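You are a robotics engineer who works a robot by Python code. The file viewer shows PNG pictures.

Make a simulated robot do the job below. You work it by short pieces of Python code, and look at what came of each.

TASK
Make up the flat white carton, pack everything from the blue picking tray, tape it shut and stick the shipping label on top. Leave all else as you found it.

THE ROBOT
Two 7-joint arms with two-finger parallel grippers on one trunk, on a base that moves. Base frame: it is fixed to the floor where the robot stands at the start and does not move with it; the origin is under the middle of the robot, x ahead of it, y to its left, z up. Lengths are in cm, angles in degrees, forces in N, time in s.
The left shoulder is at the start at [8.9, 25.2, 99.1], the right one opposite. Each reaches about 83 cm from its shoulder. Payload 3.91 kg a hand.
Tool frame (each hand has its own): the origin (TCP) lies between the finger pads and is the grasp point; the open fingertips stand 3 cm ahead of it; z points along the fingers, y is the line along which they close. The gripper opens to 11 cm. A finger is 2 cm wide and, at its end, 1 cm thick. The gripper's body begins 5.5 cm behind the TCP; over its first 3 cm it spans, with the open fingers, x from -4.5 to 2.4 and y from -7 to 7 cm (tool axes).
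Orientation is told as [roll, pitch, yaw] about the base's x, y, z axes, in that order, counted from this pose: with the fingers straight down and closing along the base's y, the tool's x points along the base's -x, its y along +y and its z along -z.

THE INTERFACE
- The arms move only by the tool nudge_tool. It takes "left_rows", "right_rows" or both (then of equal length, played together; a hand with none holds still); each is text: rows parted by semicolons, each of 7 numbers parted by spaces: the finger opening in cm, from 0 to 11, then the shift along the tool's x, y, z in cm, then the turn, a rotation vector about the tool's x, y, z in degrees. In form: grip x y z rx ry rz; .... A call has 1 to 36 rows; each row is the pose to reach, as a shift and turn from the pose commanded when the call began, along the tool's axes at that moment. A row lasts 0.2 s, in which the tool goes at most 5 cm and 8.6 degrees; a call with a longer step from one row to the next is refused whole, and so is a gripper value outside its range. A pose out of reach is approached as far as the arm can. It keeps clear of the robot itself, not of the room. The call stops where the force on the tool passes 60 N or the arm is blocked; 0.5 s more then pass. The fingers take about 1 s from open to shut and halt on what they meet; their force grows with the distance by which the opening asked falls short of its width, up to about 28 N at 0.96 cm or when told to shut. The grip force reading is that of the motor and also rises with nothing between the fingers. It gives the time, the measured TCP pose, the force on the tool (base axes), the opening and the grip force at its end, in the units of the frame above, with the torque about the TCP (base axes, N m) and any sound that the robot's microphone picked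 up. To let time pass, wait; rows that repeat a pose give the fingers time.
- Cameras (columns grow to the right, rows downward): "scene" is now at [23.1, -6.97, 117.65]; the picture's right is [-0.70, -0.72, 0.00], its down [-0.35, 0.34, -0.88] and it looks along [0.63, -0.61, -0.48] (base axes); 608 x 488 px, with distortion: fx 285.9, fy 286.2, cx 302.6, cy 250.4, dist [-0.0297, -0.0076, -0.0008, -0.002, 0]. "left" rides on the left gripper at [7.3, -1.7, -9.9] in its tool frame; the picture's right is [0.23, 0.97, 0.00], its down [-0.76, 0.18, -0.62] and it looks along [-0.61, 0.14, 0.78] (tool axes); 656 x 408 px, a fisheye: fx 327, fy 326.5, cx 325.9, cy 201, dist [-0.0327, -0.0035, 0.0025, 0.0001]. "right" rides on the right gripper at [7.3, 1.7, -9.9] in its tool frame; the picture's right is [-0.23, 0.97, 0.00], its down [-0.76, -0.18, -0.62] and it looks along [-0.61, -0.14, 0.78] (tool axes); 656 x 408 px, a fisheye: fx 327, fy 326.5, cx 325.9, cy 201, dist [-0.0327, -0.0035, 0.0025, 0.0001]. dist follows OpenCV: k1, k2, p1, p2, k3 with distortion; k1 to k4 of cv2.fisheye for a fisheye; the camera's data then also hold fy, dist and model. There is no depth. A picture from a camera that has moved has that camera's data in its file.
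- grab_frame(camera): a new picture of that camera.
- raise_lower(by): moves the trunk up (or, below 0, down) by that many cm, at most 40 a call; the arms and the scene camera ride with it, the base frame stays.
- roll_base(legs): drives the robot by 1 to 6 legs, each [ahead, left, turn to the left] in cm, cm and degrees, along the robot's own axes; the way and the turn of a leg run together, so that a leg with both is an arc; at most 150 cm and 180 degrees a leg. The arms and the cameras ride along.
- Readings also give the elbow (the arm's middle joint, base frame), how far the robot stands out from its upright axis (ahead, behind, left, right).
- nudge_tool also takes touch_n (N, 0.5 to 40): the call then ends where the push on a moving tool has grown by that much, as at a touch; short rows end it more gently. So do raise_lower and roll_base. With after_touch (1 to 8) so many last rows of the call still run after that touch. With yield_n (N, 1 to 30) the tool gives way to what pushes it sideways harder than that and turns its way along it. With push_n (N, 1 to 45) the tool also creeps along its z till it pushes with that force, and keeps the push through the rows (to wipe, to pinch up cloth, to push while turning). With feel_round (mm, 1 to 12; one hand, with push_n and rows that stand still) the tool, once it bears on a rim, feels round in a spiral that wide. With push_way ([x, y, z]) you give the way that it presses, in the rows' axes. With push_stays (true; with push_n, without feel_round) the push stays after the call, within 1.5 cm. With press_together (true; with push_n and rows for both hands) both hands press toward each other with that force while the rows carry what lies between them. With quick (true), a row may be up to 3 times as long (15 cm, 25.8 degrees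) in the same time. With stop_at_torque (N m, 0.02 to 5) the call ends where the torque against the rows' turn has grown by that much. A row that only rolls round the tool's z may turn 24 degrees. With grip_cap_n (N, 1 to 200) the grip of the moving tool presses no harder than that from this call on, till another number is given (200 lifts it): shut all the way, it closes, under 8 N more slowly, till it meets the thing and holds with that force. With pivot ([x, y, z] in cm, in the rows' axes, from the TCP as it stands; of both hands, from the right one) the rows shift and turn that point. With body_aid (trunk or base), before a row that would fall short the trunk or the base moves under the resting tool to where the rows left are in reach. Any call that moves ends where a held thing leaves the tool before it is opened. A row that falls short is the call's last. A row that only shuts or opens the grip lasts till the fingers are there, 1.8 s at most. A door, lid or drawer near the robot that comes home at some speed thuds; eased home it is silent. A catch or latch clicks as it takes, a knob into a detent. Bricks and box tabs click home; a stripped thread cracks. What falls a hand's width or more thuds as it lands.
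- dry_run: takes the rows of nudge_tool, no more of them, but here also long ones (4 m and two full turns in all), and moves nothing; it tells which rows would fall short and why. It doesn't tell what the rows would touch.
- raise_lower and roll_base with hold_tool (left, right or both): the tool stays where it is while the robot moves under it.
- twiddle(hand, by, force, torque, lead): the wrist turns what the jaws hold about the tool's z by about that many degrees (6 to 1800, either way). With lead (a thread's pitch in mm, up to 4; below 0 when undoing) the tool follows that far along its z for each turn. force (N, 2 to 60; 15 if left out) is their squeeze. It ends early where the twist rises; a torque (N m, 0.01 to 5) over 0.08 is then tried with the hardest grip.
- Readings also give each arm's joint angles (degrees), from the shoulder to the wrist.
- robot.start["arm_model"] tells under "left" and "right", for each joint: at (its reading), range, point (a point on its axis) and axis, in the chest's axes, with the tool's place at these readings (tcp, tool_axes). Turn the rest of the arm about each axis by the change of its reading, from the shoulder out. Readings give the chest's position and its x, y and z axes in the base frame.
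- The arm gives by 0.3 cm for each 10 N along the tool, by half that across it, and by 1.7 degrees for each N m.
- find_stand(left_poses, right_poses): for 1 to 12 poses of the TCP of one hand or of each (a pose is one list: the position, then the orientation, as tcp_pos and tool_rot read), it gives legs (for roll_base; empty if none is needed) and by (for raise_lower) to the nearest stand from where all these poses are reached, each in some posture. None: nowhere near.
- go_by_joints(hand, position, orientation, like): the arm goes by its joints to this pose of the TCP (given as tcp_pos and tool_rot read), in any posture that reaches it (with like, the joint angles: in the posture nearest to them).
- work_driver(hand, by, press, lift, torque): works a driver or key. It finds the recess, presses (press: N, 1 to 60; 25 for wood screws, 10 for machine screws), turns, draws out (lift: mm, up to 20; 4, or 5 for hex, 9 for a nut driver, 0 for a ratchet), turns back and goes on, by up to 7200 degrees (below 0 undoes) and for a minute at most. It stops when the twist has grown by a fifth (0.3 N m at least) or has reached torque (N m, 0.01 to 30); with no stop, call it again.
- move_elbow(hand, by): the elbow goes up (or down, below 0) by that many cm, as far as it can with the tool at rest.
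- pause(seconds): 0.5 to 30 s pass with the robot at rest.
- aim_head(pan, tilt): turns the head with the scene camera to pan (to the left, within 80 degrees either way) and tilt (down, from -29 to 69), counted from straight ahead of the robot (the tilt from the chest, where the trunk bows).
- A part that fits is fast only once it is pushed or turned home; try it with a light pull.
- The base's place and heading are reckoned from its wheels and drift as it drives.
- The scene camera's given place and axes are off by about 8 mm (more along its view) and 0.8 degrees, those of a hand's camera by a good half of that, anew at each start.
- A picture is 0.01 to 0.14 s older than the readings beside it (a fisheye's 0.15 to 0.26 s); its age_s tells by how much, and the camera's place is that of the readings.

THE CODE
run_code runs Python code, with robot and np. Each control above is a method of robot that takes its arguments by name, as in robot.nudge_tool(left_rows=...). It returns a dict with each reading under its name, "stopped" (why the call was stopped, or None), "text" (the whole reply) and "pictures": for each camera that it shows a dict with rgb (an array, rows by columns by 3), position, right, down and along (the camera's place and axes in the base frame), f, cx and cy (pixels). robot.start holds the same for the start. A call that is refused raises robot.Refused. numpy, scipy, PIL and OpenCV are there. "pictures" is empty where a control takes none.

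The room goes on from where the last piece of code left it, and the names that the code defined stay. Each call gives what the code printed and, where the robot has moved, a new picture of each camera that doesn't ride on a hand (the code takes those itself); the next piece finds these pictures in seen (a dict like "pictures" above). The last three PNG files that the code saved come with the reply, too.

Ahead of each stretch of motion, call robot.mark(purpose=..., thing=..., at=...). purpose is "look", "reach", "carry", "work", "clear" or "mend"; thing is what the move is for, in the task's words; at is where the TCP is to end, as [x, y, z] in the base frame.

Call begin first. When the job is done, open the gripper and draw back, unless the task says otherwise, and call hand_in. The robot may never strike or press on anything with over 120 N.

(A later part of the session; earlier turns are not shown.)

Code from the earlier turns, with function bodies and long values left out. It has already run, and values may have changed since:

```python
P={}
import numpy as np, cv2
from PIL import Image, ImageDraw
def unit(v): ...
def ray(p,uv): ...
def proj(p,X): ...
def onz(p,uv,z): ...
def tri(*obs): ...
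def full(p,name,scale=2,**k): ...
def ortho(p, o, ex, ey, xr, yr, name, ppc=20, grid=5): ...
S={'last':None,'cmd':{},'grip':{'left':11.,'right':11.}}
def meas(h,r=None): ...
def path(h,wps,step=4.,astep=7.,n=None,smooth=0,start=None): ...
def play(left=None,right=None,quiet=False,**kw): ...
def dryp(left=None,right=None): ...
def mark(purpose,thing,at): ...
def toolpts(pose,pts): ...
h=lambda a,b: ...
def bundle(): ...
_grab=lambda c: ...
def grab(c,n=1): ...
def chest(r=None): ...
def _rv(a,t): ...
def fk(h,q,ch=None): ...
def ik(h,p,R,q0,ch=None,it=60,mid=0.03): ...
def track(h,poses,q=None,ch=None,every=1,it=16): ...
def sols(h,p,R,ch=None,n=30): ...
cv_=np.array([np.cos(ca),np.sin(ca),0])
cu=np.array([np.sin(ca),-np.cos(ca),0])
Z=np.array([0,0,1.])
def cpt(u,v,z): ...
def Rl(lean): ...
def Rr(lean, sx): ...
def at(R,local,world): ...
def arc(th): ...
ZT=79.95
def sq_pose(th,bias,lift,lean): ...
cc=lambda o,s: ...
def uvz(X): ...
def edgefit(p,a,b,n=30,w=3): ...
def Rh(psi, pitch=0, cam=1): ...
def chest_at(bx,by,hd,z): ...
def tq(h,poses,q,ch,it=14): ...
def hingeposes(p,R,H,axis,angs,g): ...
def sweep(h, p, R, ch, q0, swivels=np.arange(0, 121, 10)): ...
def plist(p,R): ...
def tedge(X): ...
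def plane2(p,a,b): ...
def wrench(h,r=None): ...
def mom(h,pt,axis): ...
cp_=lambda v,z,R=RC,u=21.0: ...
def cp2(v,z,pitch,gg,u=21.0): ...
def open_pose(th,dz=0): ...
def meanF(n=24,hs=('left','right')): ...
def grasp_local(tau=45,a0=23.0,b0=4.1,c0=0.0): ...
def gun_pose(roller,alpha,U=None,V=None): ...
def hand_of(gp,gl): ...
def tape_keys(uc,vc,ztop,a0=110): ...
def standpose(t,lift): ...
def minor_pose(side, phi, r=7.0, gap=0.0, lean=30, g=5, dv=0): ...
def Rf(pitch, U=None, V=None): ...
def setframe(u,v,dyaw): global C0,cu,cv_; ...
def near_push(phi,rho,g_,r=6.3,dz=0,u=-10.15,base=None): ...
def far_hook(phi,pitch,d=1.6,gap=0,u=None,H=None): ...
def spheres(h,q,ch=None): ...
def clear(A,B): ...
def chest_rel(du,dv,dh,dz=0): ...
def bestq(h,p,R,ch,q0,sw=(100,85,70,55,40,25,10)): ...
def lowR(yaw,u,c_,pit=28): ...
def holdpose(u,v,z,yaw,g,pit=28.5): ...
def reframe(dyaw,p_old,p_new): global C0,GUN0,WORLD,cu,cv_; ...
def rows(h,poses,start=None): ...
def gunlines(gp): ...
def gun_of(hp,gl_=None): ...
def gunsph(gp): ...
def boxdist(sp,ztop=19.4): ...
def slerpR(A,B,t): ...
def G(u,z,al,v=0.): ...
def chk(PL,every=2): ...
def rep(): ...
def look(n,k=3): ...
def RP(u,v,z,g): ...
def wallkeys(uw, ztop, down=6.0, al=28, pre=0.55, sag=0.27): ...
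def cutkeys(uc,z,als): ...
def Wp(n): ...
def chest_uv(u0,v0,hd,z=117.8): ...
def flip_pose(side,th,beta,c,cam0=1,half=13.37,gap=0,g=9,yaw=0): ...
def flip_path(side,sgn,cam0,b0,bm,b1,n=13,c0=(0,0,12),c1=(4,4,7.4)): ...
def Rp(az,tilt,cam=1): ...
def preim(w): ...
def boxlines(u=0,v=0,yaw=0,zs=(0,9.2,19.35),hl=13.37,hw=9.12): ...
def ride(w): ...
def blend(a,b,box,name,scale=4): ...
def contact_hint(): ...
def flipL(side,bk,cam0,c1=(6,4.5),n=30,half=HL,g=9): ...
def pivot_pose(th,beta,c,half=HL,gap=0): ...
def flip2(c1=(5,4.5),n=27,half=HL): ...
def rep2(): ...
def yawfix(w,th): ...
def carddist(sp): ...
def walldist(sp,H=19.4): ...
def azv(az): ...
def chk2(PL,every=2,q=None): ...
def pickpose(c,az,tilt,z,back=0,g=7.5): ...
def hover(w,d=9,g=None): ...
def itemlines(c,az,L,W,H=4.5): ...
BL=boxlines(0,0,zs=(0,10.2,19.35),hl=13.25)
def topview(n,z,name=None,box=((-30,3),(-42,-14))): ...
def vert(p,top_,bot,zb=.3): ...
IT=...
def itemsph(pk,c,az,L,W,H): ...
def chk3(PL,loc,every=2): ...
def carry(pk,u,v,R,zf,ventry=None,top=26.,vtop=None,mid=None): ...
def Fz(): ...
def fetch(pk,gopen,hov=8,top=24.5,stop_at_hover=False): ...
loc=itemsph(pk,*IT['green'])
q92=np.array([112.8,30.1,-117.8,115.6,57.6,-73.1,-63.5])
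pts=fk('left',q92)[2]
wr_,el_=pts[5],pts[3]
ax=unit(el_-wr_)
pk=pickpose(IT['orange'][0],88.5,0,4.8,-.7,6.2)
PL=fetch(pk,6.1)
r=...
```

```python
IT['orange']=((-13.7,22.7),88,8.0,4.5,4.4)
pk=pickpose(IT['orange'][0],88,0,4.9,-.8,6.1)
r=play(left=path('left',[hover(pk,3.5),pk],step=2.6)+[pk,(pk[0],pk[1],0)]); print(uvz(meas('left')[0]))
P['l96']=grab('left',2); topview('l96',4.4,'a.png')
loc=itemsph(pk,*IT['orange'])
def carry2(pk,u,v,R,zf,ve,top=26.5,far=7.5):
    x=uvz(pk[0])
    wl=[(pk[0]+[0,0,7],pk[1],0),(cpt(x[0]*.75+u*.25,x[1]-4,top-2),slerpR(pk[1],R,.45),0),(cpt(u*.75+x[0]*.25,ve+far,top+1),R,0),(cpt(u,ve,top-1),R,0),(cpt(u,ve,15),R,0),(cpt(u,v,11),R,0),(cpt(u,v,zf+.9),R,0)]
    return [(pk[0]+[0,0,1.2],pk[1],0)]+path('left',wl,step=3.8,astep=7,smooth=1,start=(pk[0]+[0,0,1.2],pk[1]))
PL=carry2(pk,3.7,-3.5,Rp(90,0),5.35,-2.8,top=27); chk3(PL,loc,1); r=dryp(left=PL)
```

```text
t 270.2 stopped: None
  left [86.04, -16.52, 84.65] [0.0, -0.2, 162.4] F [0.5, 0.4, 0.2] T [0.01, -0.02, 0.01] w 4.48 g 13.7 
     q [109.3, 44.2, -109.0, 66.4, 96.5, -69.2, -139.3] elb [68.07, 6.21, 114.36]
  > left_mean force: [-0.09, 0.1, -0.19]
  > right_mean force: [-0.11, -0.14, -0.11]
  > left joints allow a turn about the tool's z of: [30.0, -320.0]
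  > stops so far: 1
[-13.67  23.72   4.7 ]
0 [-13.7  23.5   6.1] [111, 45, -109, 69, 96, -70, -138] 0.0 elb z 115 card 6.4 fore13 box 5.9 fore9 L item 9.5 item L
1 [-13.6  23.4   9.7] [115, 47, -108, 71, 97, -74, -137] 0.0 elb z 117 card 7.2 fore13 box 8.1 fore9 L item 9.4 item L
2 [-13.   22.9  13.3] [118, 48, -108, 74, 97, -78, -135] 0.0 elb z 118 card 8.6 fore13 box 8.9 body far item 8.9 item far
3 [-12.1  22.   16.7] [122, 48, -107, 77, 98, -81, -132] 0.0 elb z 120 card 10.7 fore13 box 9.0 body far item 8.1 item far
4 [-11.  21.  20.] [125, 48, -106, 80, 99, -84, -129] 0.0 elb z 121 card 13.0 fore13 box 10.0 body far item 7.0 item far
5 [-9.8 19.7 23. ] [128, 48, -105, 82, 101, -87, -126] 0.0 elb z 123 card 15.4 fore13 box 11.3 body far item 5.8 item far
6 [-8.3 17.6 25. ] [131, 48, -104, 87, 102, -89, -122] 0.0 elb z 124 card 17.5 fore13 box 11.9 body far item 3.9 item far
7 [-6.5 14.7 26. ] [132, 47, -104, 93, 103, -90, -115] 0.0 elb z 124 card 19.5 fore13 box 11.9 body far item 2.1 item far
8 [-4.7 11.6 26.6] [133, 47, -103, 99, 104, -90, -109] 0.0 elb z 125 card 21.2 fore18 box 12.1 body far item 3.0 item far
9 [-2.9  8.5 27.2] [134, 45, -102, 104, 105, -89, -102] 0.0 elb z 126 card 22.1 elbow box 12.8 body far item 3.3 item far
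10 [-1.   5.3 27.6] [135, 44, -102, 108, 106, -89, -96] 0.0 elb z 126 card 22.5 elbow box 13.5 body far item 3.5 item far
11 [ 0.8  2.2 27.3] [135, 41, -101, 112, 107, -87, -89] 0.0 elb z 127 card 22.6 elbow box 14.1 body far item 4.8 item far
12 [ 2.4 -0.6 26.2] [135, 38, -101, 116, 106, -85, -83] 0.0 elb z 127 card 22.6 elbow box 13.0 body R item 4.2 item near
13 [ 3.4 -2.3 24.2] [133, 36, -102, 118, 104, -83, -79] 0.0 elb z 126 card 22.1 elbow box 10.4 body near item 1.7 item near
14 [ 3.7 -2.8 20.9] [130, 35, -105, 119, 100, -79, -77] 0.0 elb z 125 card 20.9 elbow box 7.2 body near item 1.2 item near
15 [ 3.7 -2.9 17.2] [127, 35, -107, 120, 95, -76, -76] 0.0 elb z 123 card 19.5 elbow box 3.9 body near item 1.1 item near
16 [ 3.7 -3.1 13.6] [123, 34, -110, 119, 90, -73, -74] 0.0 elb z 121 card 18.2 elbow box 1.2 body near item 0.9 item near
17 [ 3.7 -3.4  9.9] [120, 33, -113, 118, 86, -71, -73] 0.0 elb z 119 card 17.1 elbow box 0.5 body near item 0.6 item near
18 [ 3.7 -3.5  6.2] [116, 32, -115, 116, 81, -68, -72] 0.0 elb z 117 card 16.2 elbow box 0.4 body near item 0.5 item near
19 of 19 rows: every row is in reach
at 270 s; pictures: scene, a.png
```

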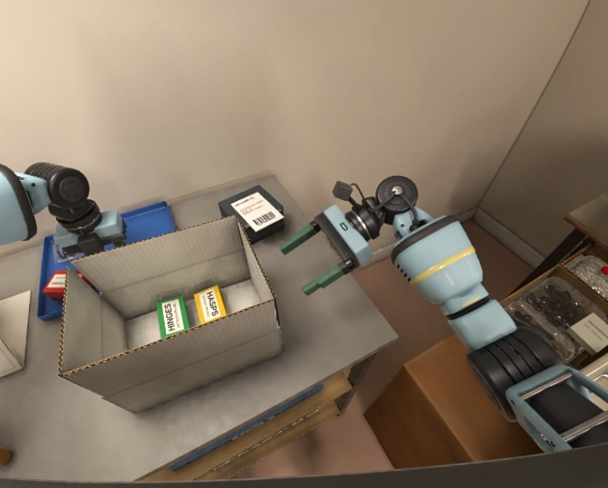

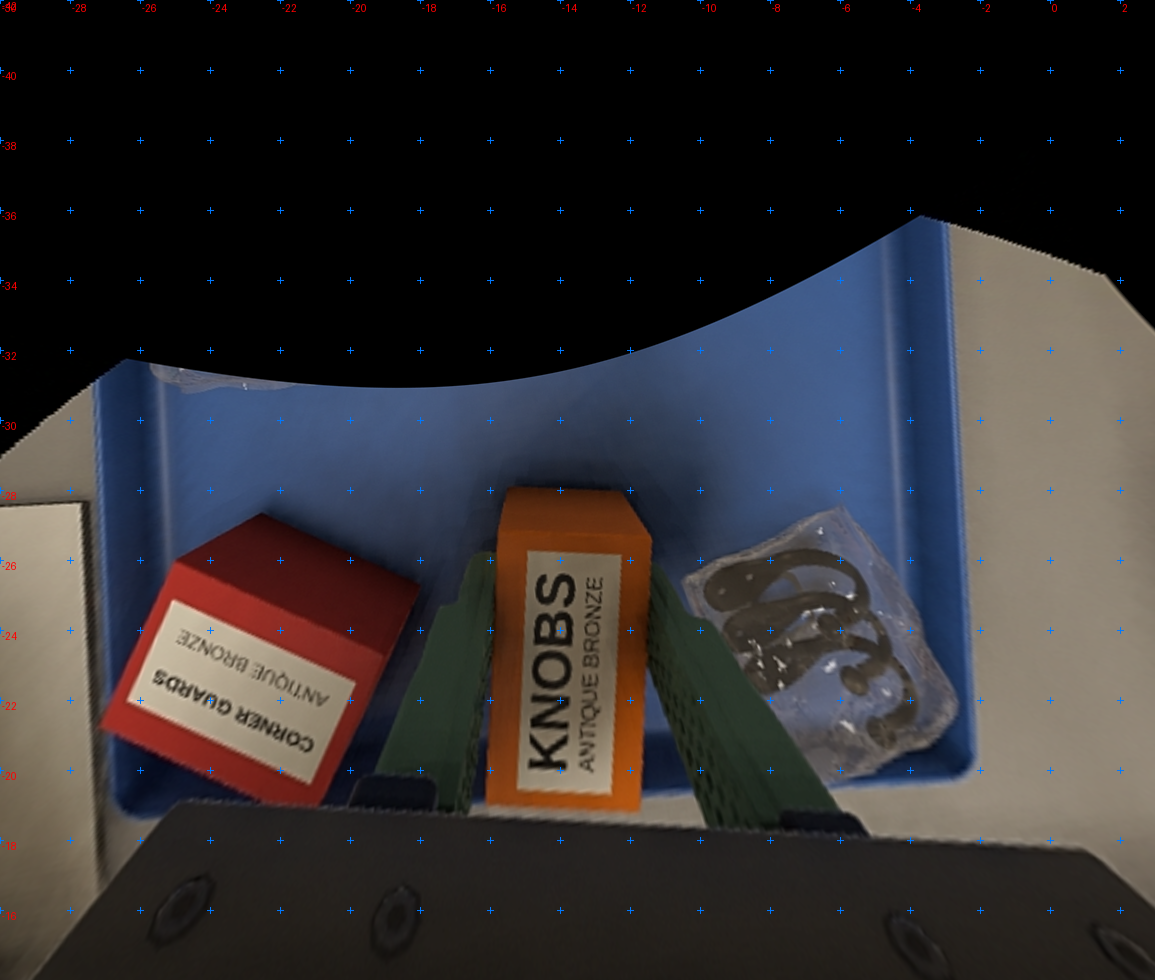

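```python
mark('carry','orange box of knobs',cpt(3.7,-3.4,5.3))
PL=carry2(pk,3.7,-3.4,Rp(90,0),5.35,-2.7,top=27)
r=play(left=PL); print(uvz(meas('left')[0]))
if not r['stopped'] and r['left_width']>4:
    r=play(left=path('left',[(cpt(3.7,-3.4,4.6),None,0)],step=.45),touch_n=3); print(uvz(meas('left')[0]))
look(97); full(P['l97'],'a.png',lines=BL)
for ti,bk in ((0,0),(0,.6),(4,.3),(7,.3)):
    w=pickpose(IT['red'][0],155,ti,4.6,bk)
    for s,q,c in sweep('left',w[0],w[1],chest(),np.array([100,50,-100,70,80,-70,-70.]),(120,105)):
        print(ti,bk,s,'elb z %.0f'%fk('left',q)[2][3][2],'card %.1f %s'%carddist(spheres('left',q)))
```

```text
t 274.6 stopped: None
  left [55.28, -25.97, 86.44] [0.0, -0.2, 164.4] F [-0.2, -0.6, -1.8] T [-0.01, -0.02, 0.01] w 4.48 g 13.2 
     q [116.5, 31.9, -115.8, 116.8, 81.4, -67.3, -72.8] elb [67.82, -0.84, 117.66]
  > left joints allow a turn about the tool's z of: [100.0, -250.0]
  > stops so far: 1
[ 3.45 -3.54  6.49]
t 276.1 stopped: stopped in row 4 (left hand): the force on the tool changed by as much as was asked; the commanded pose now lies on the row's line, as far along as the tool got
  left [55.45, -26.03, 85.26] [0.0, -0.2, 164.4] F [0.4, 0.2, -3.4] T [-0.03, -0.02, -0.02] w 4.48 g 13.4 
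     q [115.5, 31.1, -117.2, 115.5, 80.3, -65.7, -72.8] elb [68.16, -1.2, 117.23]
  > left joints allow a turn about the tool's z of: [100.0, -250.0]
  > stops so far: 1
  > stopped in row 4 (left hand): the force on the tool changed by as much as was asked; the commanded pose now lies on the row's line, as far along as the tool got
[ 3.46 -3.36  5.31]
0 0 120 elb z 118 card 0.6 fore9
0 0 105 elb z 114 card 0.1 fore9
0 0.6 120 elb z 118 card 0.9 fore9
0 0.6 105 elb z 114 card 0.4 fore9
4 0.3 120 elb z 118 card 1.6 fore9
4 0.3 105 elb z 114 card 1.0 fore9
7 0.3 120 elb z 119 card 2.2 fore9
7 0.3 105 elb z 114 card 1.7 fore9
at 276 s; pictures: scene, a.png
```

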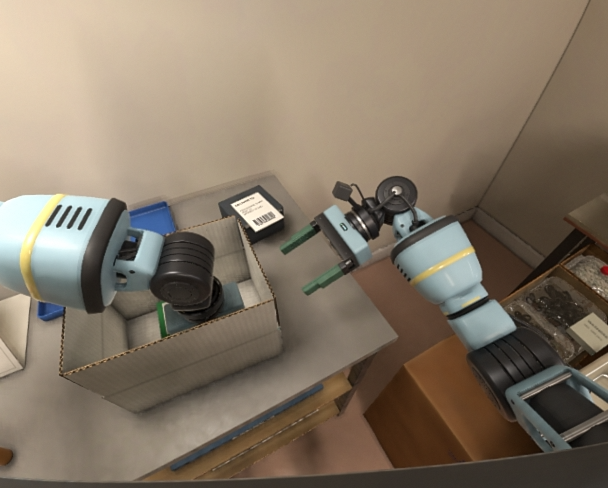

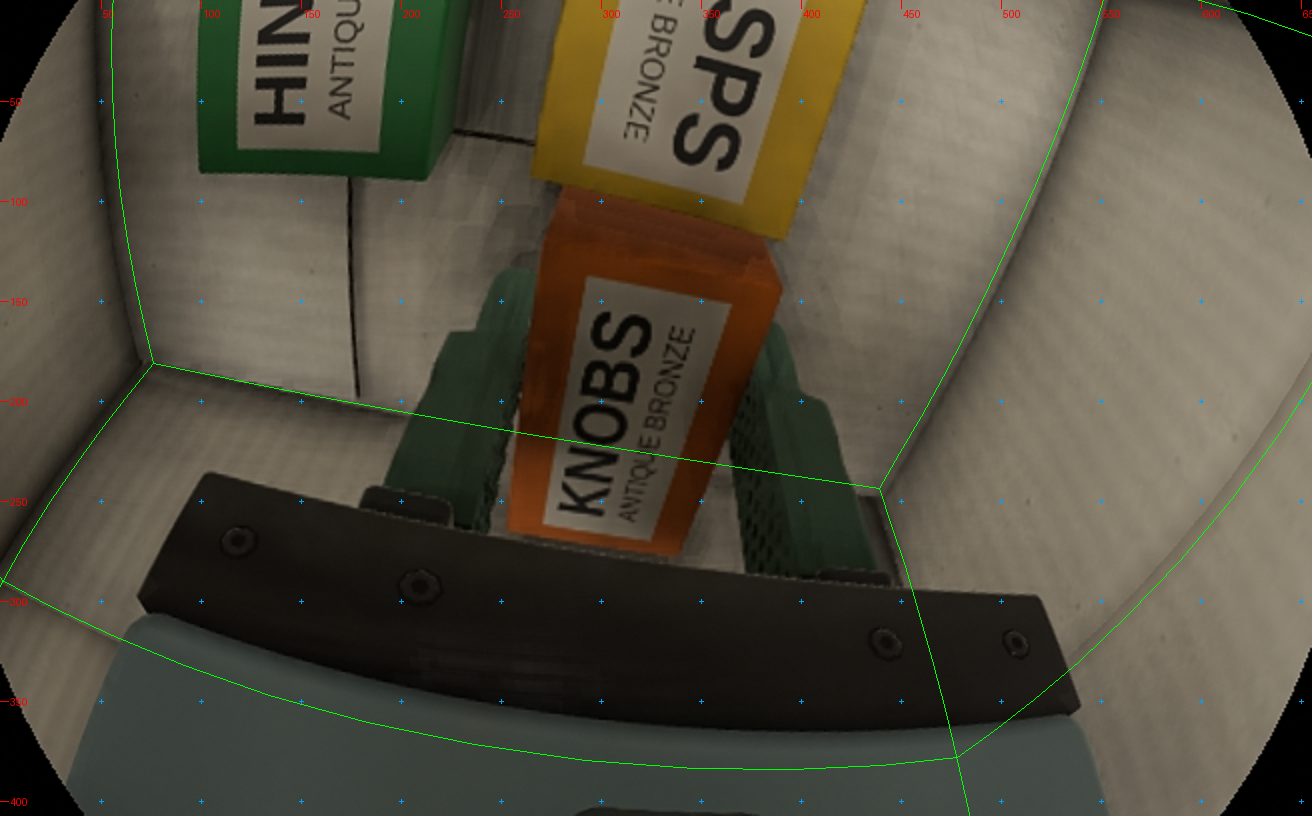

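```python
S['cmd']['left']=(meas('left')[0],Rp(90,0))
def spheres(h,q,ch=None):
    tp,tR,pts,axs=fk(h,q,ch); el,wr,sh=pts[3],pts[5],pts[1]; d=unit(el-wr); out=[]
    for s,r in ((0,4.6),(4,4.4),(9,6.4),(13,5.8),(18,4.6),(24,4.8)): out.append(('fore%d'%s,wr+s*d,r))
    for s in (-2,2): out.append(('wrist',wr+s*axs[5],4.3))
    out.append(('elbow',el,6.8))
    for t in (.25,.5,.75): out.append(('upper',el+(sh-el)*t,6))
    out.append(('neck',tp-14*tR[:,2],4))
    for y in (-4.6,-2,2,4.6):
        for x in (-2.1,.2):
            for z in (-7.7,-10): out.append(('body',tp+tR@[x,y,z],2.5))
    out.append(('cam',tp+tR@[8,-1.7 if h=='left' else 1.7,-11],2.7))
    return out
for az,ti,bk in ((65,0,0),(65,-7,0),(65,-12,0),(155,5,.2)):
    w=pickpose(IT['red'][0],az,ti,4.6,bk,8)
    p0=S['cmd']['left']; PL=fetch(w,5.8); q=np.array(S['last']['left_joint angles']); cd=[]
    for x in PL:
        q,ep,er=ik('left',x[0],x[1],q,it=16,mid=0.0); cd.append(carddist(spheres('left',q)))
    print(az,ti,q.round(0),'%.1f'%ep,'end',cd[-1],'min',min(cd),cd.index(min(cd)),len(PL))
```

```text
65 0 [ 112.   57. -113.   74.   96.  -66. -168.] 0.0 end (np.float64(0.8), 'fore9') min (np.float64(0.8), 'fore9') 19 20
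65 -7 [ 110.   53. -112.   67.  100.  -74. -171.] 0.0 end (np.float64(0.5), 'fore9') min (np.float64(0.5), 'fore9') 19 20
65 -12 [ 106.   50. -105.   61.   98.  -82. -171.] 0.0 end (np.float64(0.6), 'fore9') min (np.float64(0.6), 'fore9') 19 20
155 5 [ 116.   56. -120.   77.   93.  -65.  -72.] 0.0 end (np.float64(2.1), 'fore9') min (np.float64(0.9), 'cam') 16 21
at 276 s; pictures: none, as the robot has not moved
```

```python
def fetch2(pk,gopen,hv,top=25,first=0.):
    p,R=S['cmd']['left']; x=uvz(p); y=uvz(hv[0]); p=p-[0,0,first]
    wl=[(cpt(x[0],x[1]*.85,top-4),R,gopen),(cpt(x[0]*.85+y[0]*.15,x[1]+6,top+1.5),slerpR(R,pk[1],.15),gopen),(cpt(x[0]*.3+y[0]*.7,min(max(y[1]-6,14),22),top),slerpR(R,pk[1],.75),pk[2]),hv]
    out=[(p,R,gopen),(p+[0,0,1.5],R,gopen)]+path('left',wl,step=4.2,astep=7.5,smooth=1,start=(p+[0,0,1.5],R))
    return [(a,b,max(c,min(gopen,pk[2]))) for a,b,c in out]
def cardmin(PL,loc=None):
    q=np.array(S['last']['left_joint angles']); cd=[]; wd=[]
    for x in PL:
        q,ep,er=ik('left',x[0],x[1],q,it=16,mid=0.0); sp=spheres('left',q)+[('tip',toolpts(x,[[0,y,2.3]])[0],1.2) for y in (-x[2]/2-.5,x[2]/2+.5)]
        cd.append(carddist(sp)); wd.append(walldist(sp))
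    print('card',[float(c[0]) for c in cd],min(cd)); print('box',[float(c[0]) for c in wd],min(wd)); print(q.round(0))
pk=pickpose(IT['red'][0],155,8,4.6,0,7.2); hv=(pk[0]-6*azv(155)+[0,0,7.5],pk[1],7.2)
PL=fetch2(pk,5.8,hv,first=.15); PL2=path('left',[(pk[0]-2.5*azv(155)+[0,0,3],pk[1],7.2),pk],step=2.8,start=hv[:2])
PL2=[(a,b,7.2) for a,b,c in PL2]
cardmin(PL+PL2); r=dryp(left=PL+PL2)
if 'every row' in r['text']:
    mark('reach','red box of corner guards',pk[0])
    r=play(left=PL); P['l98']=grab('left',3); full(P['l98'],'a.png',lines=itemlines(*IT['red'])); topview('l98',4.2,'b.png')
```

```text
card [16.3, 16.6, 17.7, 19.1, 20.5, 21.7, 22.7, 23.2, 23.4, 23.5, 20.7, 18.0, 15.3, 12.3, 9.2, 6.7, 4.8, 3.9, 3.3, 3.1, 3.3, 2.6] (np.float64(2.6), 'fore9')
box [0.8, 0.8, 1.0, 2.1, 4.9, 5.7, 6.8, 5.1, 3.6, 2.7, 2.9, 2.3, 2.0, 2.6, 4.5, 2.9, 3.6, 4.4, 5.5, 6.6, 7.8, 8.3] (np.float64(0.8), 'body', 'near')
[ 116.   55. -121.   78.   90.  -65.  -69.]
22 of 22 rows: every row is in reach
!! off left [ 0.01 -0.51 -0.19] 0.5935162469507952
t 280.0 stopped: None
  left [82.96, -11.75, 91.86] [-0.2, 7.8, -130.6] F [0.2, 0.3, -0.7] T [-0.03, -0.01, 0.0] w 7.16 g 0.0 
     q [124.5, 54.5, -117.5, 88.4, 90.3, -75.7, -60.6] elb [67.35, 12.58, 119.77]
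  > left joints allow a turn about the tool's z of: [110.0, -230.0]
  > stops so far: 1
at 280 s; pictures: scene, a.png, b.png
```

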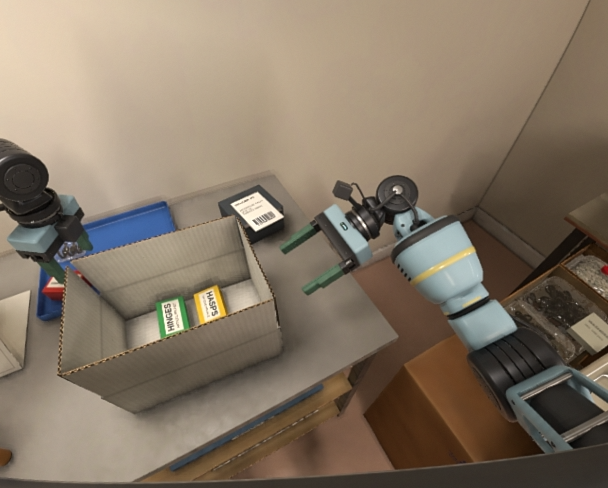

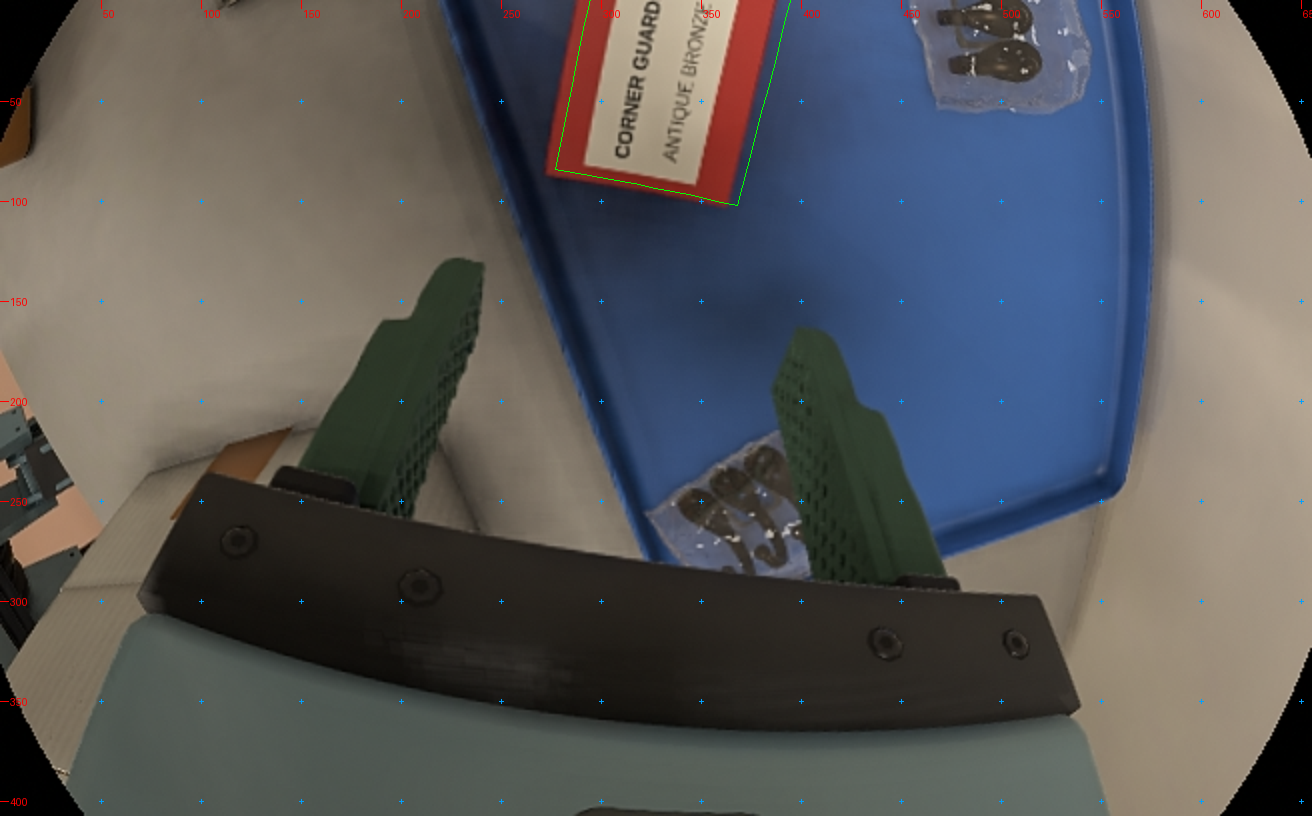

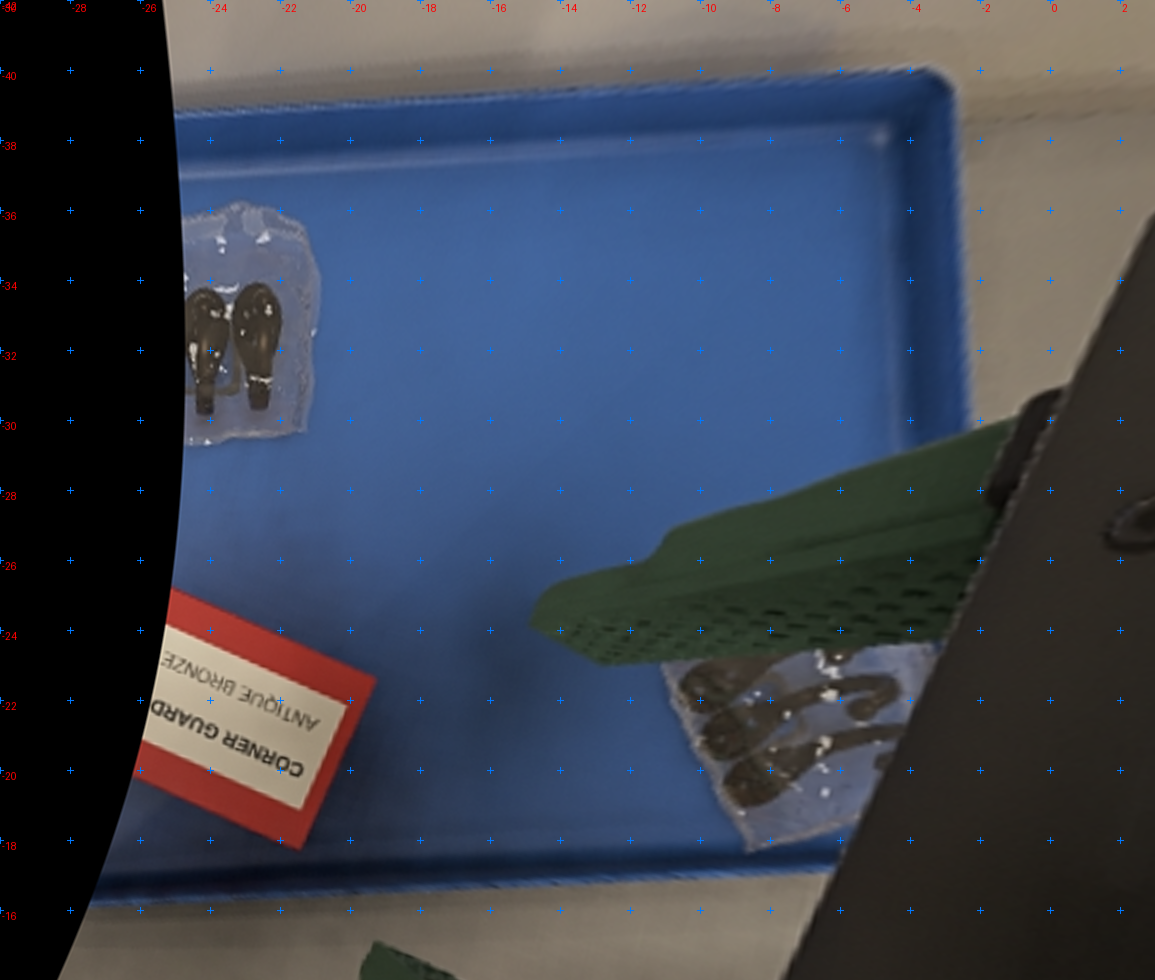

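```python
IT['red']=((-23.4,21.6),155.5,6.7,5.4,4.2)
pk=pickpose((-23.65,21.55),155.5,8,4.7,-.1,7.0)
PL2=[(a,b,7.0) for a,b,c in path('left',[(pk[0]-2.5*azv(155)+[0,0,3],pk[1],7),pk],step=2.8)]
r=play(left=PL2+[pk,(pk[0],pk[1],0)]); print(uvz(meas('left')[0]))
P['l99']=grab('left',2); topview('l99',4.2,'a.png')
loc=itemsph(meas('left'),*IT['red'])
Rpl=Rp(90,3)
wl=[(pk[0]-2.5*azv(155)+[0,0,4],pk[1],0),(pk[0]-5*azv(155)+[0,0,11],slerpR(pk[1],Rpl,.1),0),(cpt(-15.5,17,25),slerpR(pk[1],Rpl,.45),0),(cpt(-8,5,28),slerpR(pk[1],Rpl,.9),0),(cpt(-4.3,-2,26),Rpl,0),(cpt(-4.3,-2.4,15),Rpl,0),(cpt(-4.3,-3.1,11),Rpl,0),(cpt(-4.3,-3.1,6.3),Rpl,0)]
PL=[(pk[0]+[0,0,1.2],pk[1],0)]+path('left',wl,step=3.8,astep=7,smooth=1,start=(pk[0]+[0,0,1.2],pk[1])); chk3(PL,loc,1); r=dryp(left=PL)
```

```text
!! off left [ 0.07 -0.27 -0.3 ] 0.5408322636100674
t 282.4 stopped: None
  left [86.67, -6.51, 84.35] [0.0, 7.7, -130.0] F [-0.4, 0.8, -0.5] T [0.01, -0.01, 0.01] w 5.51 g 13.1 
     q [114.7, 55.7, -119.0, 77.7, 89.3, -65.8, -69.8] elb [67.33, 13.02, 116.69]
  > left_mean force: [0.18, 0.25, 0.05]
  > right_mean force: [0.26, 0.16, -0.13]
  > left joints allow a turn about the tool's z of: [100.0, -240.0]
  > stops so far: 1
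[-23.5   21.72   4.4 ]
0 [-23.7  21.6   5.9] [117, 57, -119, 79, 89, -68, -69] 0.0 elb z 117 card 2.9 fore9 box 8.7 wrist L item 12.1 item L
1 [-21.8  20.7   8.9] [120, 57, -118, 84, 89, -72, -65] 0.0 elb z 119 card 2.1 cam box 6.9 body L item 10.1 item L
2 [-20.3  20.   12.2] [124, 57, -117, 88, 90, -76, -66] 0.0 elb z 120 card 2.7 cam box 5.9 body L item 8.7 item L
3 [-19.2  19.4  15.6] [128, 58, -116, 90, 91, -79, -68] 0.0 elb z 121 card 3.7 cam box 5.7 body L item 7.6 item L
4 [-18.1  18.7  18.6] [131, 58, -115, 92, 92, -82, -74] 0.0 elb z 122 card 5.8 cam box 6.9 body L item 6.5 item L
5 [-16.9  18.   21.4] [133, 58, -114, 94, 94, -85, -79] 0.0 elb z 123 card 8.4 cam box 8.6 body L item 5.4 item L
6 [-15.7  16.9  23.8] [136, 57, -112, 96, 96, -87, -84] 0.0 elb z 124 card 11.2 cam box 10.2 body L item 4.1 item L
7 [-14.2  14.9  25.3] [137, 57, -111, 100, 97, -89, -87] 0.0 elb z 125 card 13.7 cam box 11.1 body L item 2.8 item L
8 [-12.5  12.2  26.2] [138, 57, -110, 105, 99, -89, -89] 0.0 elb z 125 card 16.3 cam box 11.6 body L item 2.7 item L
9 [-10.8   9.4  26.9] [139, 57, -108, 110, 100, -90, -90] 0.0 elb z 126 card 18.9 item box 12.3 body far item 3.3 item L
10 [-9.   6.5 27.4] [140, 56, -107, 115, 102, -89, -91] 0.0 elb z 126 card 21.7 item box 12.9 body L item 3.6 item far
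11 [-7.3  3.5 27.4] [140, 54, -106, 120, 103, -88, -90] 0.0 elb z 126 card 24.5 elbow box 13.0 body L item 4.2 item far
12 [-5.7  0.6 26.5] [139, 52, -106, 124, 103, -86, -87] 0.0 elb z 127 card 24.3 elbow box 12.3 body L item 5.3 item L
13 [-4.6 -1.5 24.5] [138, 51, -106, 128, 101, -84, -84] 0.0 elb z 126 card 23.6 elbow box 10.6 body L item 3.8 item near
14 [-4.3 -2.2 21.3] [134, 50, -109, 130, 96, -80, -81] 0.0 elb z 125 card 22.3 elbow box 7.7 body L item 2.8 item near
15 [-4.3 -2.4 17.5] [130, 49, -112, 130, 90, -77, -79] 0.0 elb z 123 card 20.9 elbow box 4.3 body near item 2.6 item near
16 [-4.3 -2.7 13.8] [126, 48, -115, 130, 84, -74, -77] 0.0 elb z 122 card 19.4 elbow box 1.6 body near item 2.3 item near
17 [-4.3 -3.  10. ] [122, 47, -117, 129, 78, -71, -75] 0.0 elb z 120 card 18.0 elbow box 0.7 body near item 2.0 item near
18 [-4.3 -3.1  6.3] [117, 46, -120, 127, 73, -68, -74] 0.0 elb z 118 card 16.7 elbow box 0.6 body near item 1.9 item near
19 of 19 rows: every row is in reach
at 282 s; pictures: scene, a.png
```

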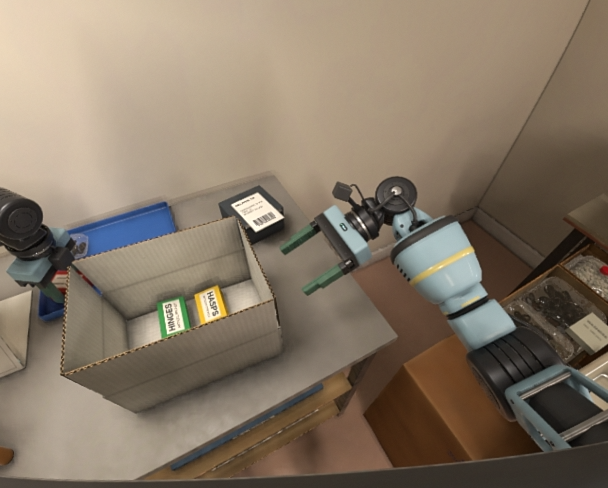

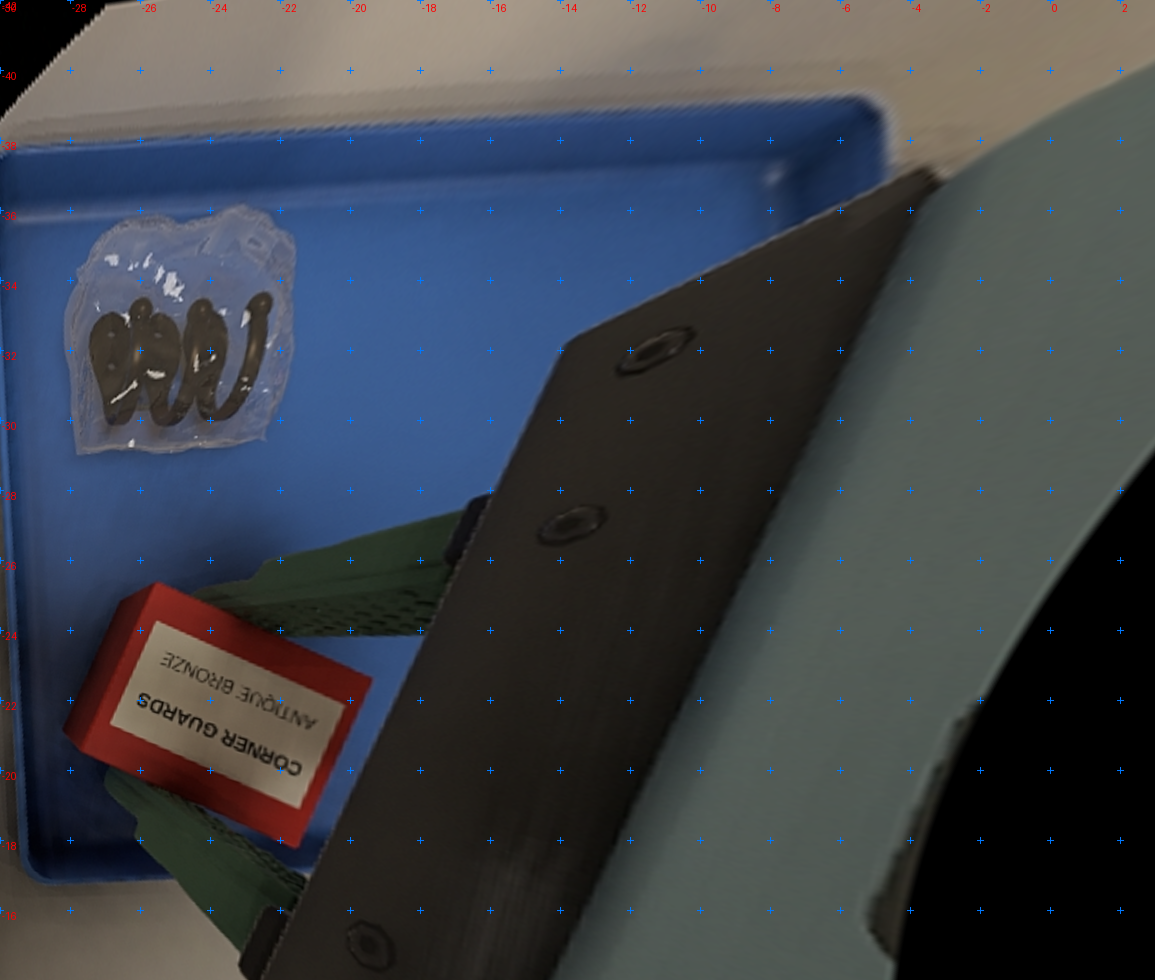

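```python
Rpl=Rp(90,2)
wl=[(pk[0]-2.5*azv(155)+[0,0,3.5],pk[1],0),(pk[0]-5.5*azv(155)+[0,0,10.5],slerpR(pk[1],Rpl,.1),0),(cpt(-15.5,17,25),slerpR(pk[1],Rpl,.45),0),(cpt(-8,5,28),slerpR(pk[1],Rpl,.9),0),(cpt(-4.1,-2,26),Rpl,0),(cpt(-4.1,-2.5,15),Rpl,0),(cpt(-4.1,-3.4,11),Rpl,0),(cpt(-4.1,-3.45,6.2),Rpl,0)]
PL=[(pk[0]+[0,0,1.0]-.3*azv(155),pk[1],0)]+path('left',wl,step=3.8,astep=7,smooth=1,start=(pk[0]+[0,0,1.0],pk[1]))
mark('carry','red box of corner guards',cpt(-4.1,-3.45,4.9))
r=play(left=PL); print(uvz(meas('left')[0]))
if not r['stopped'] and r['left_width']>4:
    r=play(left=path('left',[(cpt(-4.1,-3.45,4.4),None,0)],step=.45),touch_n=6); print(uvz(meas('left')[0]))
look(100); full(P['l100'],'a.png',lines=BL)
```

```text
t 286.7 stopped: None
  left [57.07, -18.75, 86.03] [0.1, 1.8, 164.5] F [-0.5, 0.2, -1.1] T [0.01, -0.02, -0.01] w 5.5 g 12.9 
     q [116.1, 45.1, -118.8, 126.8, 73.2, -68.0, -73.8] elb [68.2, 6.92, 117.55]
  > left joints allow a turn about the tool's z of: [100.0, -250.0]
  > stops so far: 1
[-3.99 -3.68  6.08]
t 288.0 stopped: stopped in row 4 (left hand): the force on the tool changed by as much as was asked; the commanded pose now lies on the row's line, as far along as the tool got
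  left [57.0, -18.76, 84.98] [0.0, 1.8, 164.5] F [-1.2, 0.2, -0.3] T [0.07, -0.04, 0.01] w 5.48 g 12.9 
     q [114.8, 44.8, -119.2, 126.1, 71.7, -67.5, -73.6] elb [68.18, 6.73, 116.8]
  > left joints allow a turn about the tool's z of: [100.0, -250.0]
  > stops so far: 1
  > stopped in row 4 (left hand): the force on the tool changed by as much as was asked; the commanded pose now lies on the row's line, as far along as the tool got
[-3.96 -3.75  5.03]
at 288 s; pictures: scene, a.png
```

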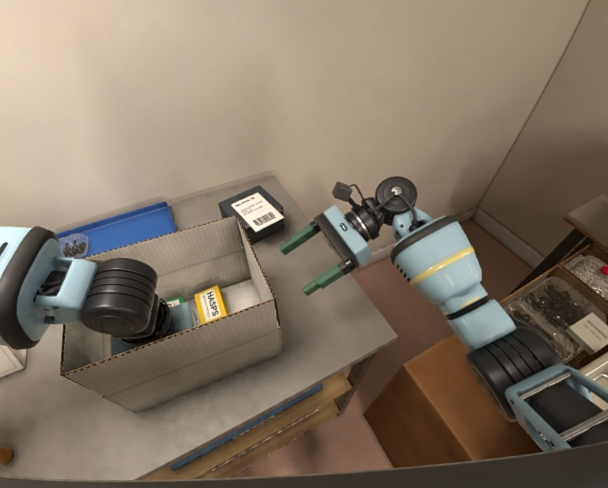

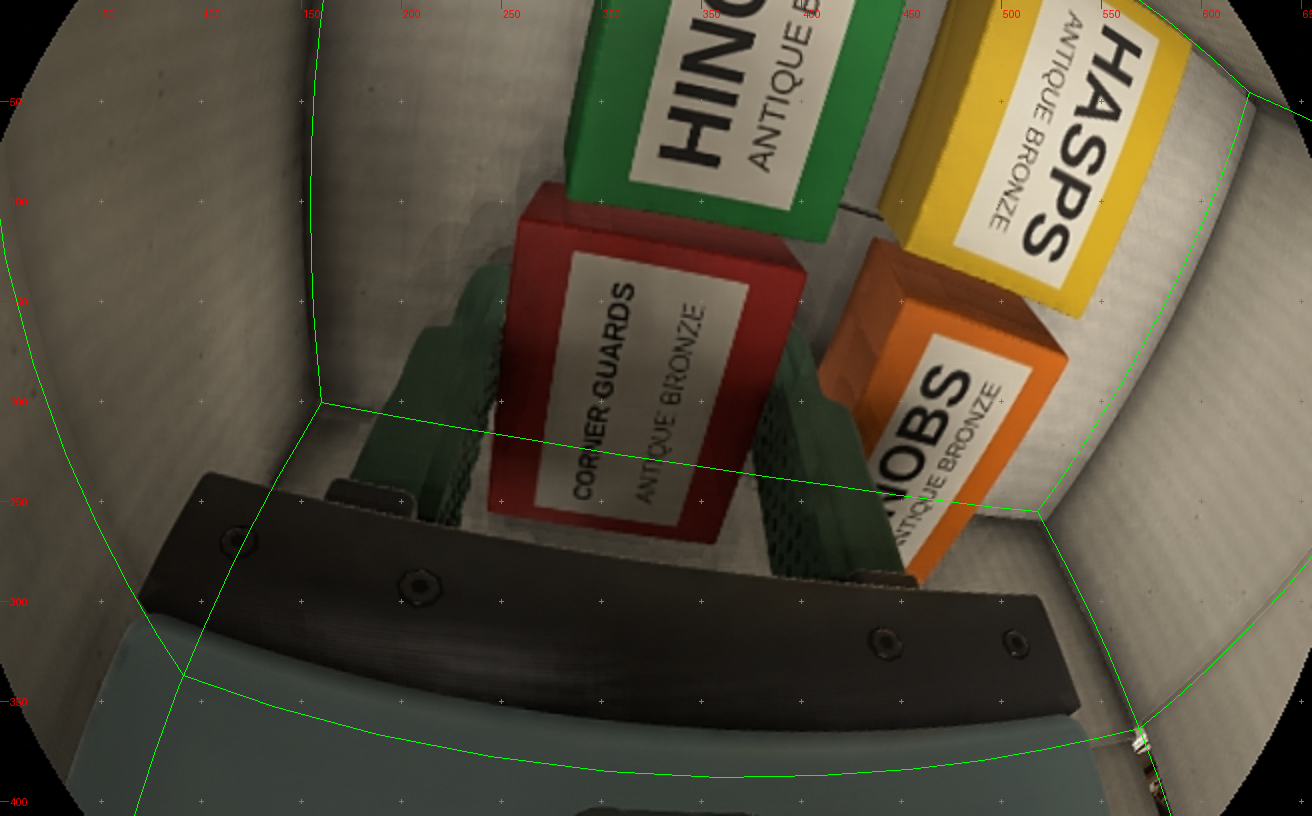

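```python
def around(n,X,w=55,scale=4):
    uv=proj(P[n],X)[0]; x0,y0=int(uv[0]-w),int(uv[1]-w)
    im=Image.fromarray((255*(P[n]['rgb']/255.)**.75).astype(np.uint8)).crop((x0,y0,x0+2*w,y0+2*w)).resize((2*w*scale,2*w*scale),Image.BICUBIC); d=ImageDraw.Draw(im); d.text((3,3),'%s %d %d'%(n,x0,y0),fill=(255,0,0)); return im,(x0,y0)
def sheet(ns,X,name,lines=(),w=55,scale=4,cols=3):
    S_=2*w*scale; W_=Image.new('RGB',(S_*cols,S_*int(np.ceil(len(ns)/cols))))
    for i,n in enumerate(ns):
        im,(x0,y0)=around(n,X,w,scale); d=ImageDraw.Draw(im)
        for A,B in lines:
            q=proj(P[n],np.linspace(A,B,6)); d.line([((u-x0+.5)*scale,(v-y0+.5)*scale) for u,v in q],fill=(0,255,0))
        W_.paste(im,((i%cols)*S_,(i//cols)*S_))
    W_.save(name)
def boxl(c,az,L,W,z0,z1):
    a=azv(az); b=np.cross(Z,a); o=cpt(c[0],c[1],0); cs=[o+i*L/2*a+j*W/2*b for i,j in ((-1,-1),(1,-1),(1,1),(-1,1))]
    return [(cs[i]+z*Z,cs[(i+1)%4]+z*Z) for i in range(4) for z in (z0,z1)]
for uv in ((285.5,224),(352.5,178),(393,237),(338,282)): print('bag2',uvz(onz(P['l90'],uv,ZT+.8)))
for uv in ((120,92),(134,164),(82,185),(62,118)): print('bag1',uvz(onz(P['l90'],uv,ZT+.8)))
sheet(['l90','l95','l86','l89','r86','l93'],cpt(-5.3,22.2,2),'a.png',boxl((-5.3,22.2),28,6.5,7,.3,4.3))
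sheet(['l90','l93','l99','l91','l98','s86'],cpt(-24.3,34.2,2),'b.png',boxl((-24.3,34.2),92,6.5,6.8,.3,4.3),w=70,scale=3)
```

```text
bag2 [-9.54 23.45  0.8 ]
bag2 [-3.6  26.42  0.8 ]
bag2 [-0.68 20.61  0.8 ]
bag2 [-6.   17.02  0.8 ]
bag1 [-21.51  37.25   0.8 ]
bag1 [-21.55  30.9    0.8 ]
bag1 [-28.3   30.31   0.8 ]
bag1 [-28.98  37.07   0.8 ]
at 288 s; pictures: a.png, b.png
```

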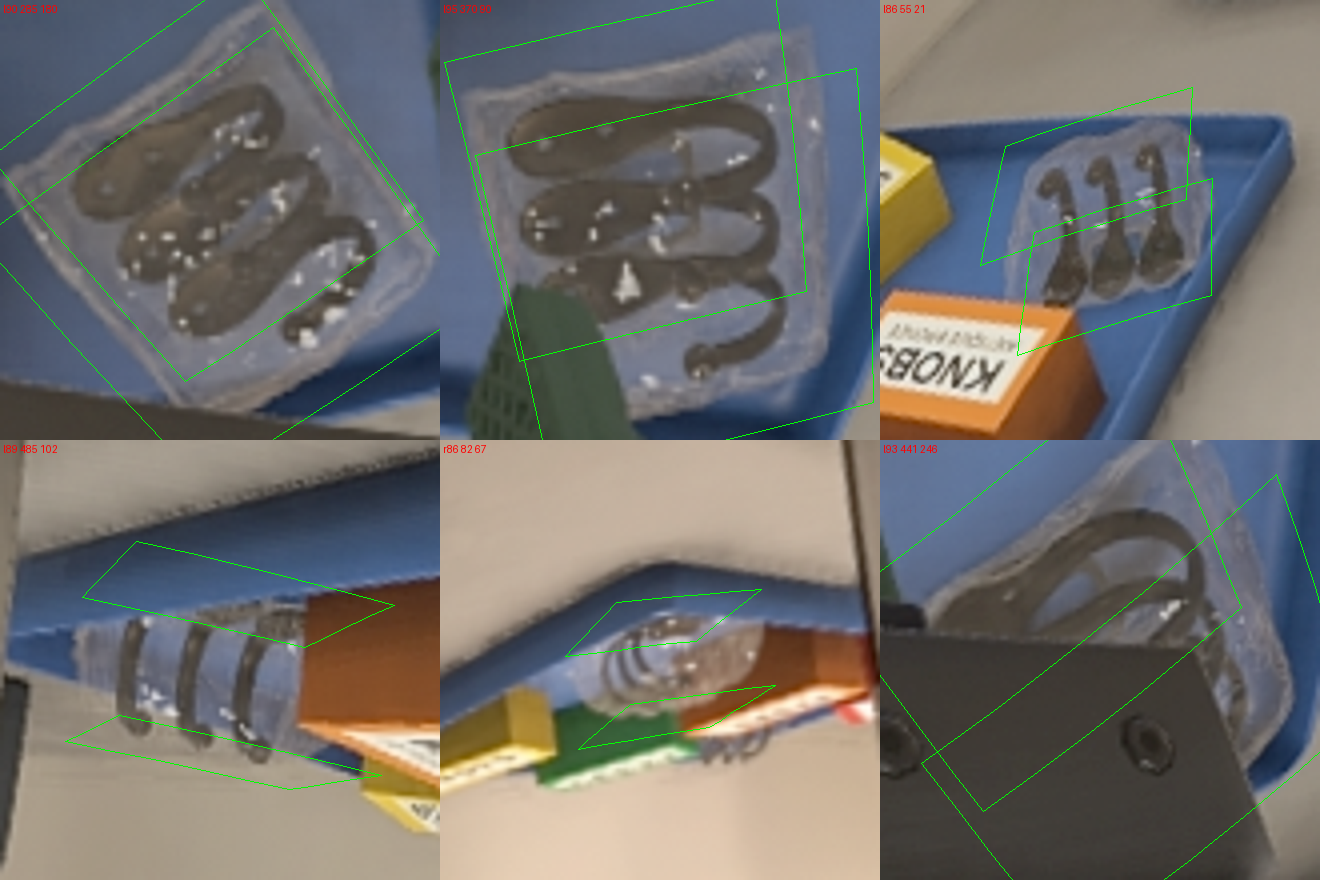

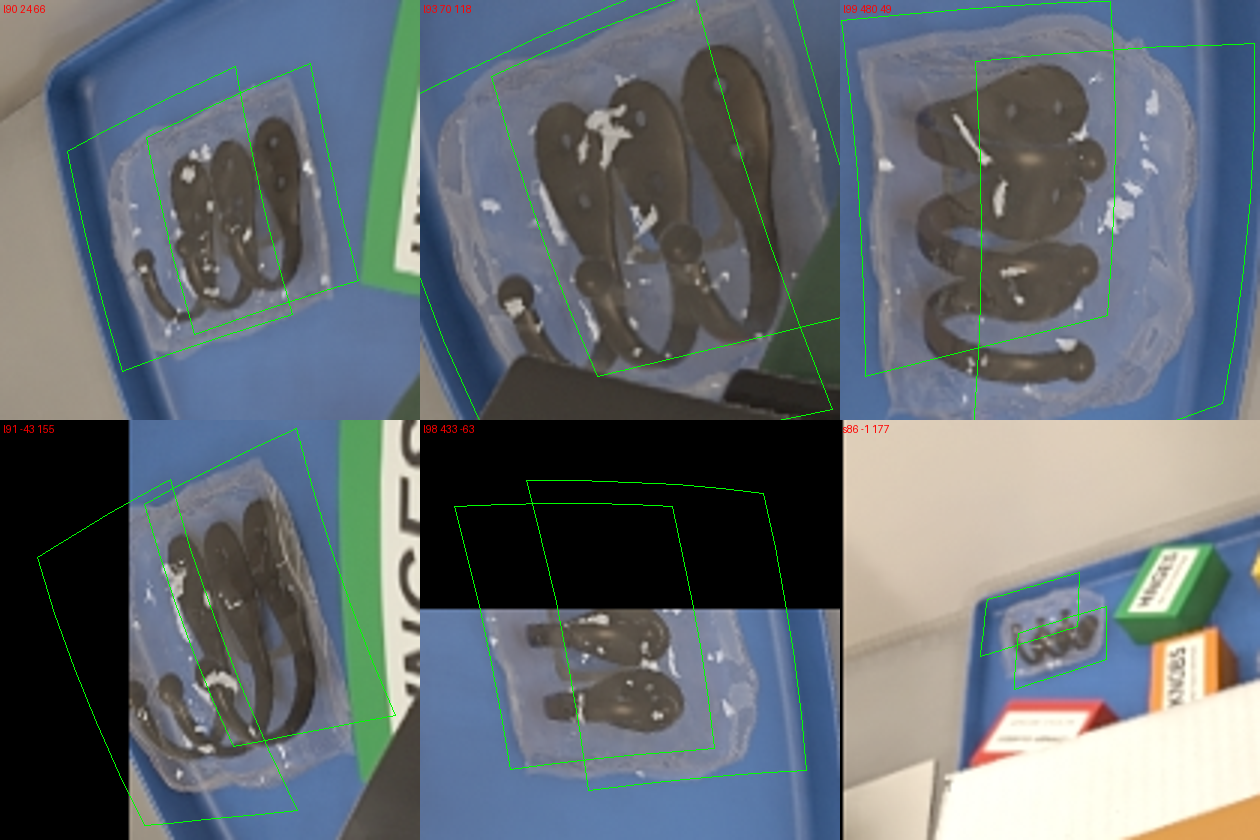

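```python
for nm,obs in (('b2 far-left',(('l90',(285.5,224)),('l95',(376.3,114.3)),('l96',(385,147)))),('b2 far-left',(('l90',(285.5,224)),('l95',(376.3,114.3)))),('b2 far-right',(('l90',(352.5,178)),('l95',(462.5,97)),('l93',(519,238)))),('b1 far-right',(('l90',(120,92)),('l93',(183,112)),('l91',(44,169)))),('b1 near-right',(('l90',(134.3,165)),('l98',(468.5,54)),('l91',(74.5,266))))):
    X,e=tri(*[(P[n],uv) for n,uv in obs]); print(nm,uvz(X),e)
ims=[ortho(P[n],cpt(0,0,2.2),cu,-cv_,xr,yr,None,ppc=36,grid=1) for n,xr,yr in (('l90',(-11,1),(-28,-16)),('l95',(-11,1),(-28,-16)),('l98',(-11,1),(-28,-16)),('l90',(-31,-19),(-40,-28)),('l93',(-31,-19),(-40,-28)),('l99',(-31,-19),(-40,-28)))]
W_=Image.new('RGB',(432*3,432*2))
for i,im in enumerate(ims): W_.paste(im,((i%3)*432,(i//3)*432))
W_.save('a.png')
ortho(P['l100'],cpt(0,0,4.6),cu,-cv_,(-15,15),(-10,10),'b.png',ppc=35,grid=2)
```

```text
b2 far-left [-9.51 23.04 -0.99] [0.36 0.67 0.75]
b2 far-left [-9.47 23.61  1.34] [0.06 0.06]
b2 far-right [-3.73 26.59  1.66] [0.08 0.02 0.07]
b1 far-right [-21.04  37.18   1.59] [0.04 0.07 0.03]
b1 near-right [-20.95  30.91   1.83] [0.02 0.1  0.1 ]
at 288 s; pictures: a.png, b.png
```

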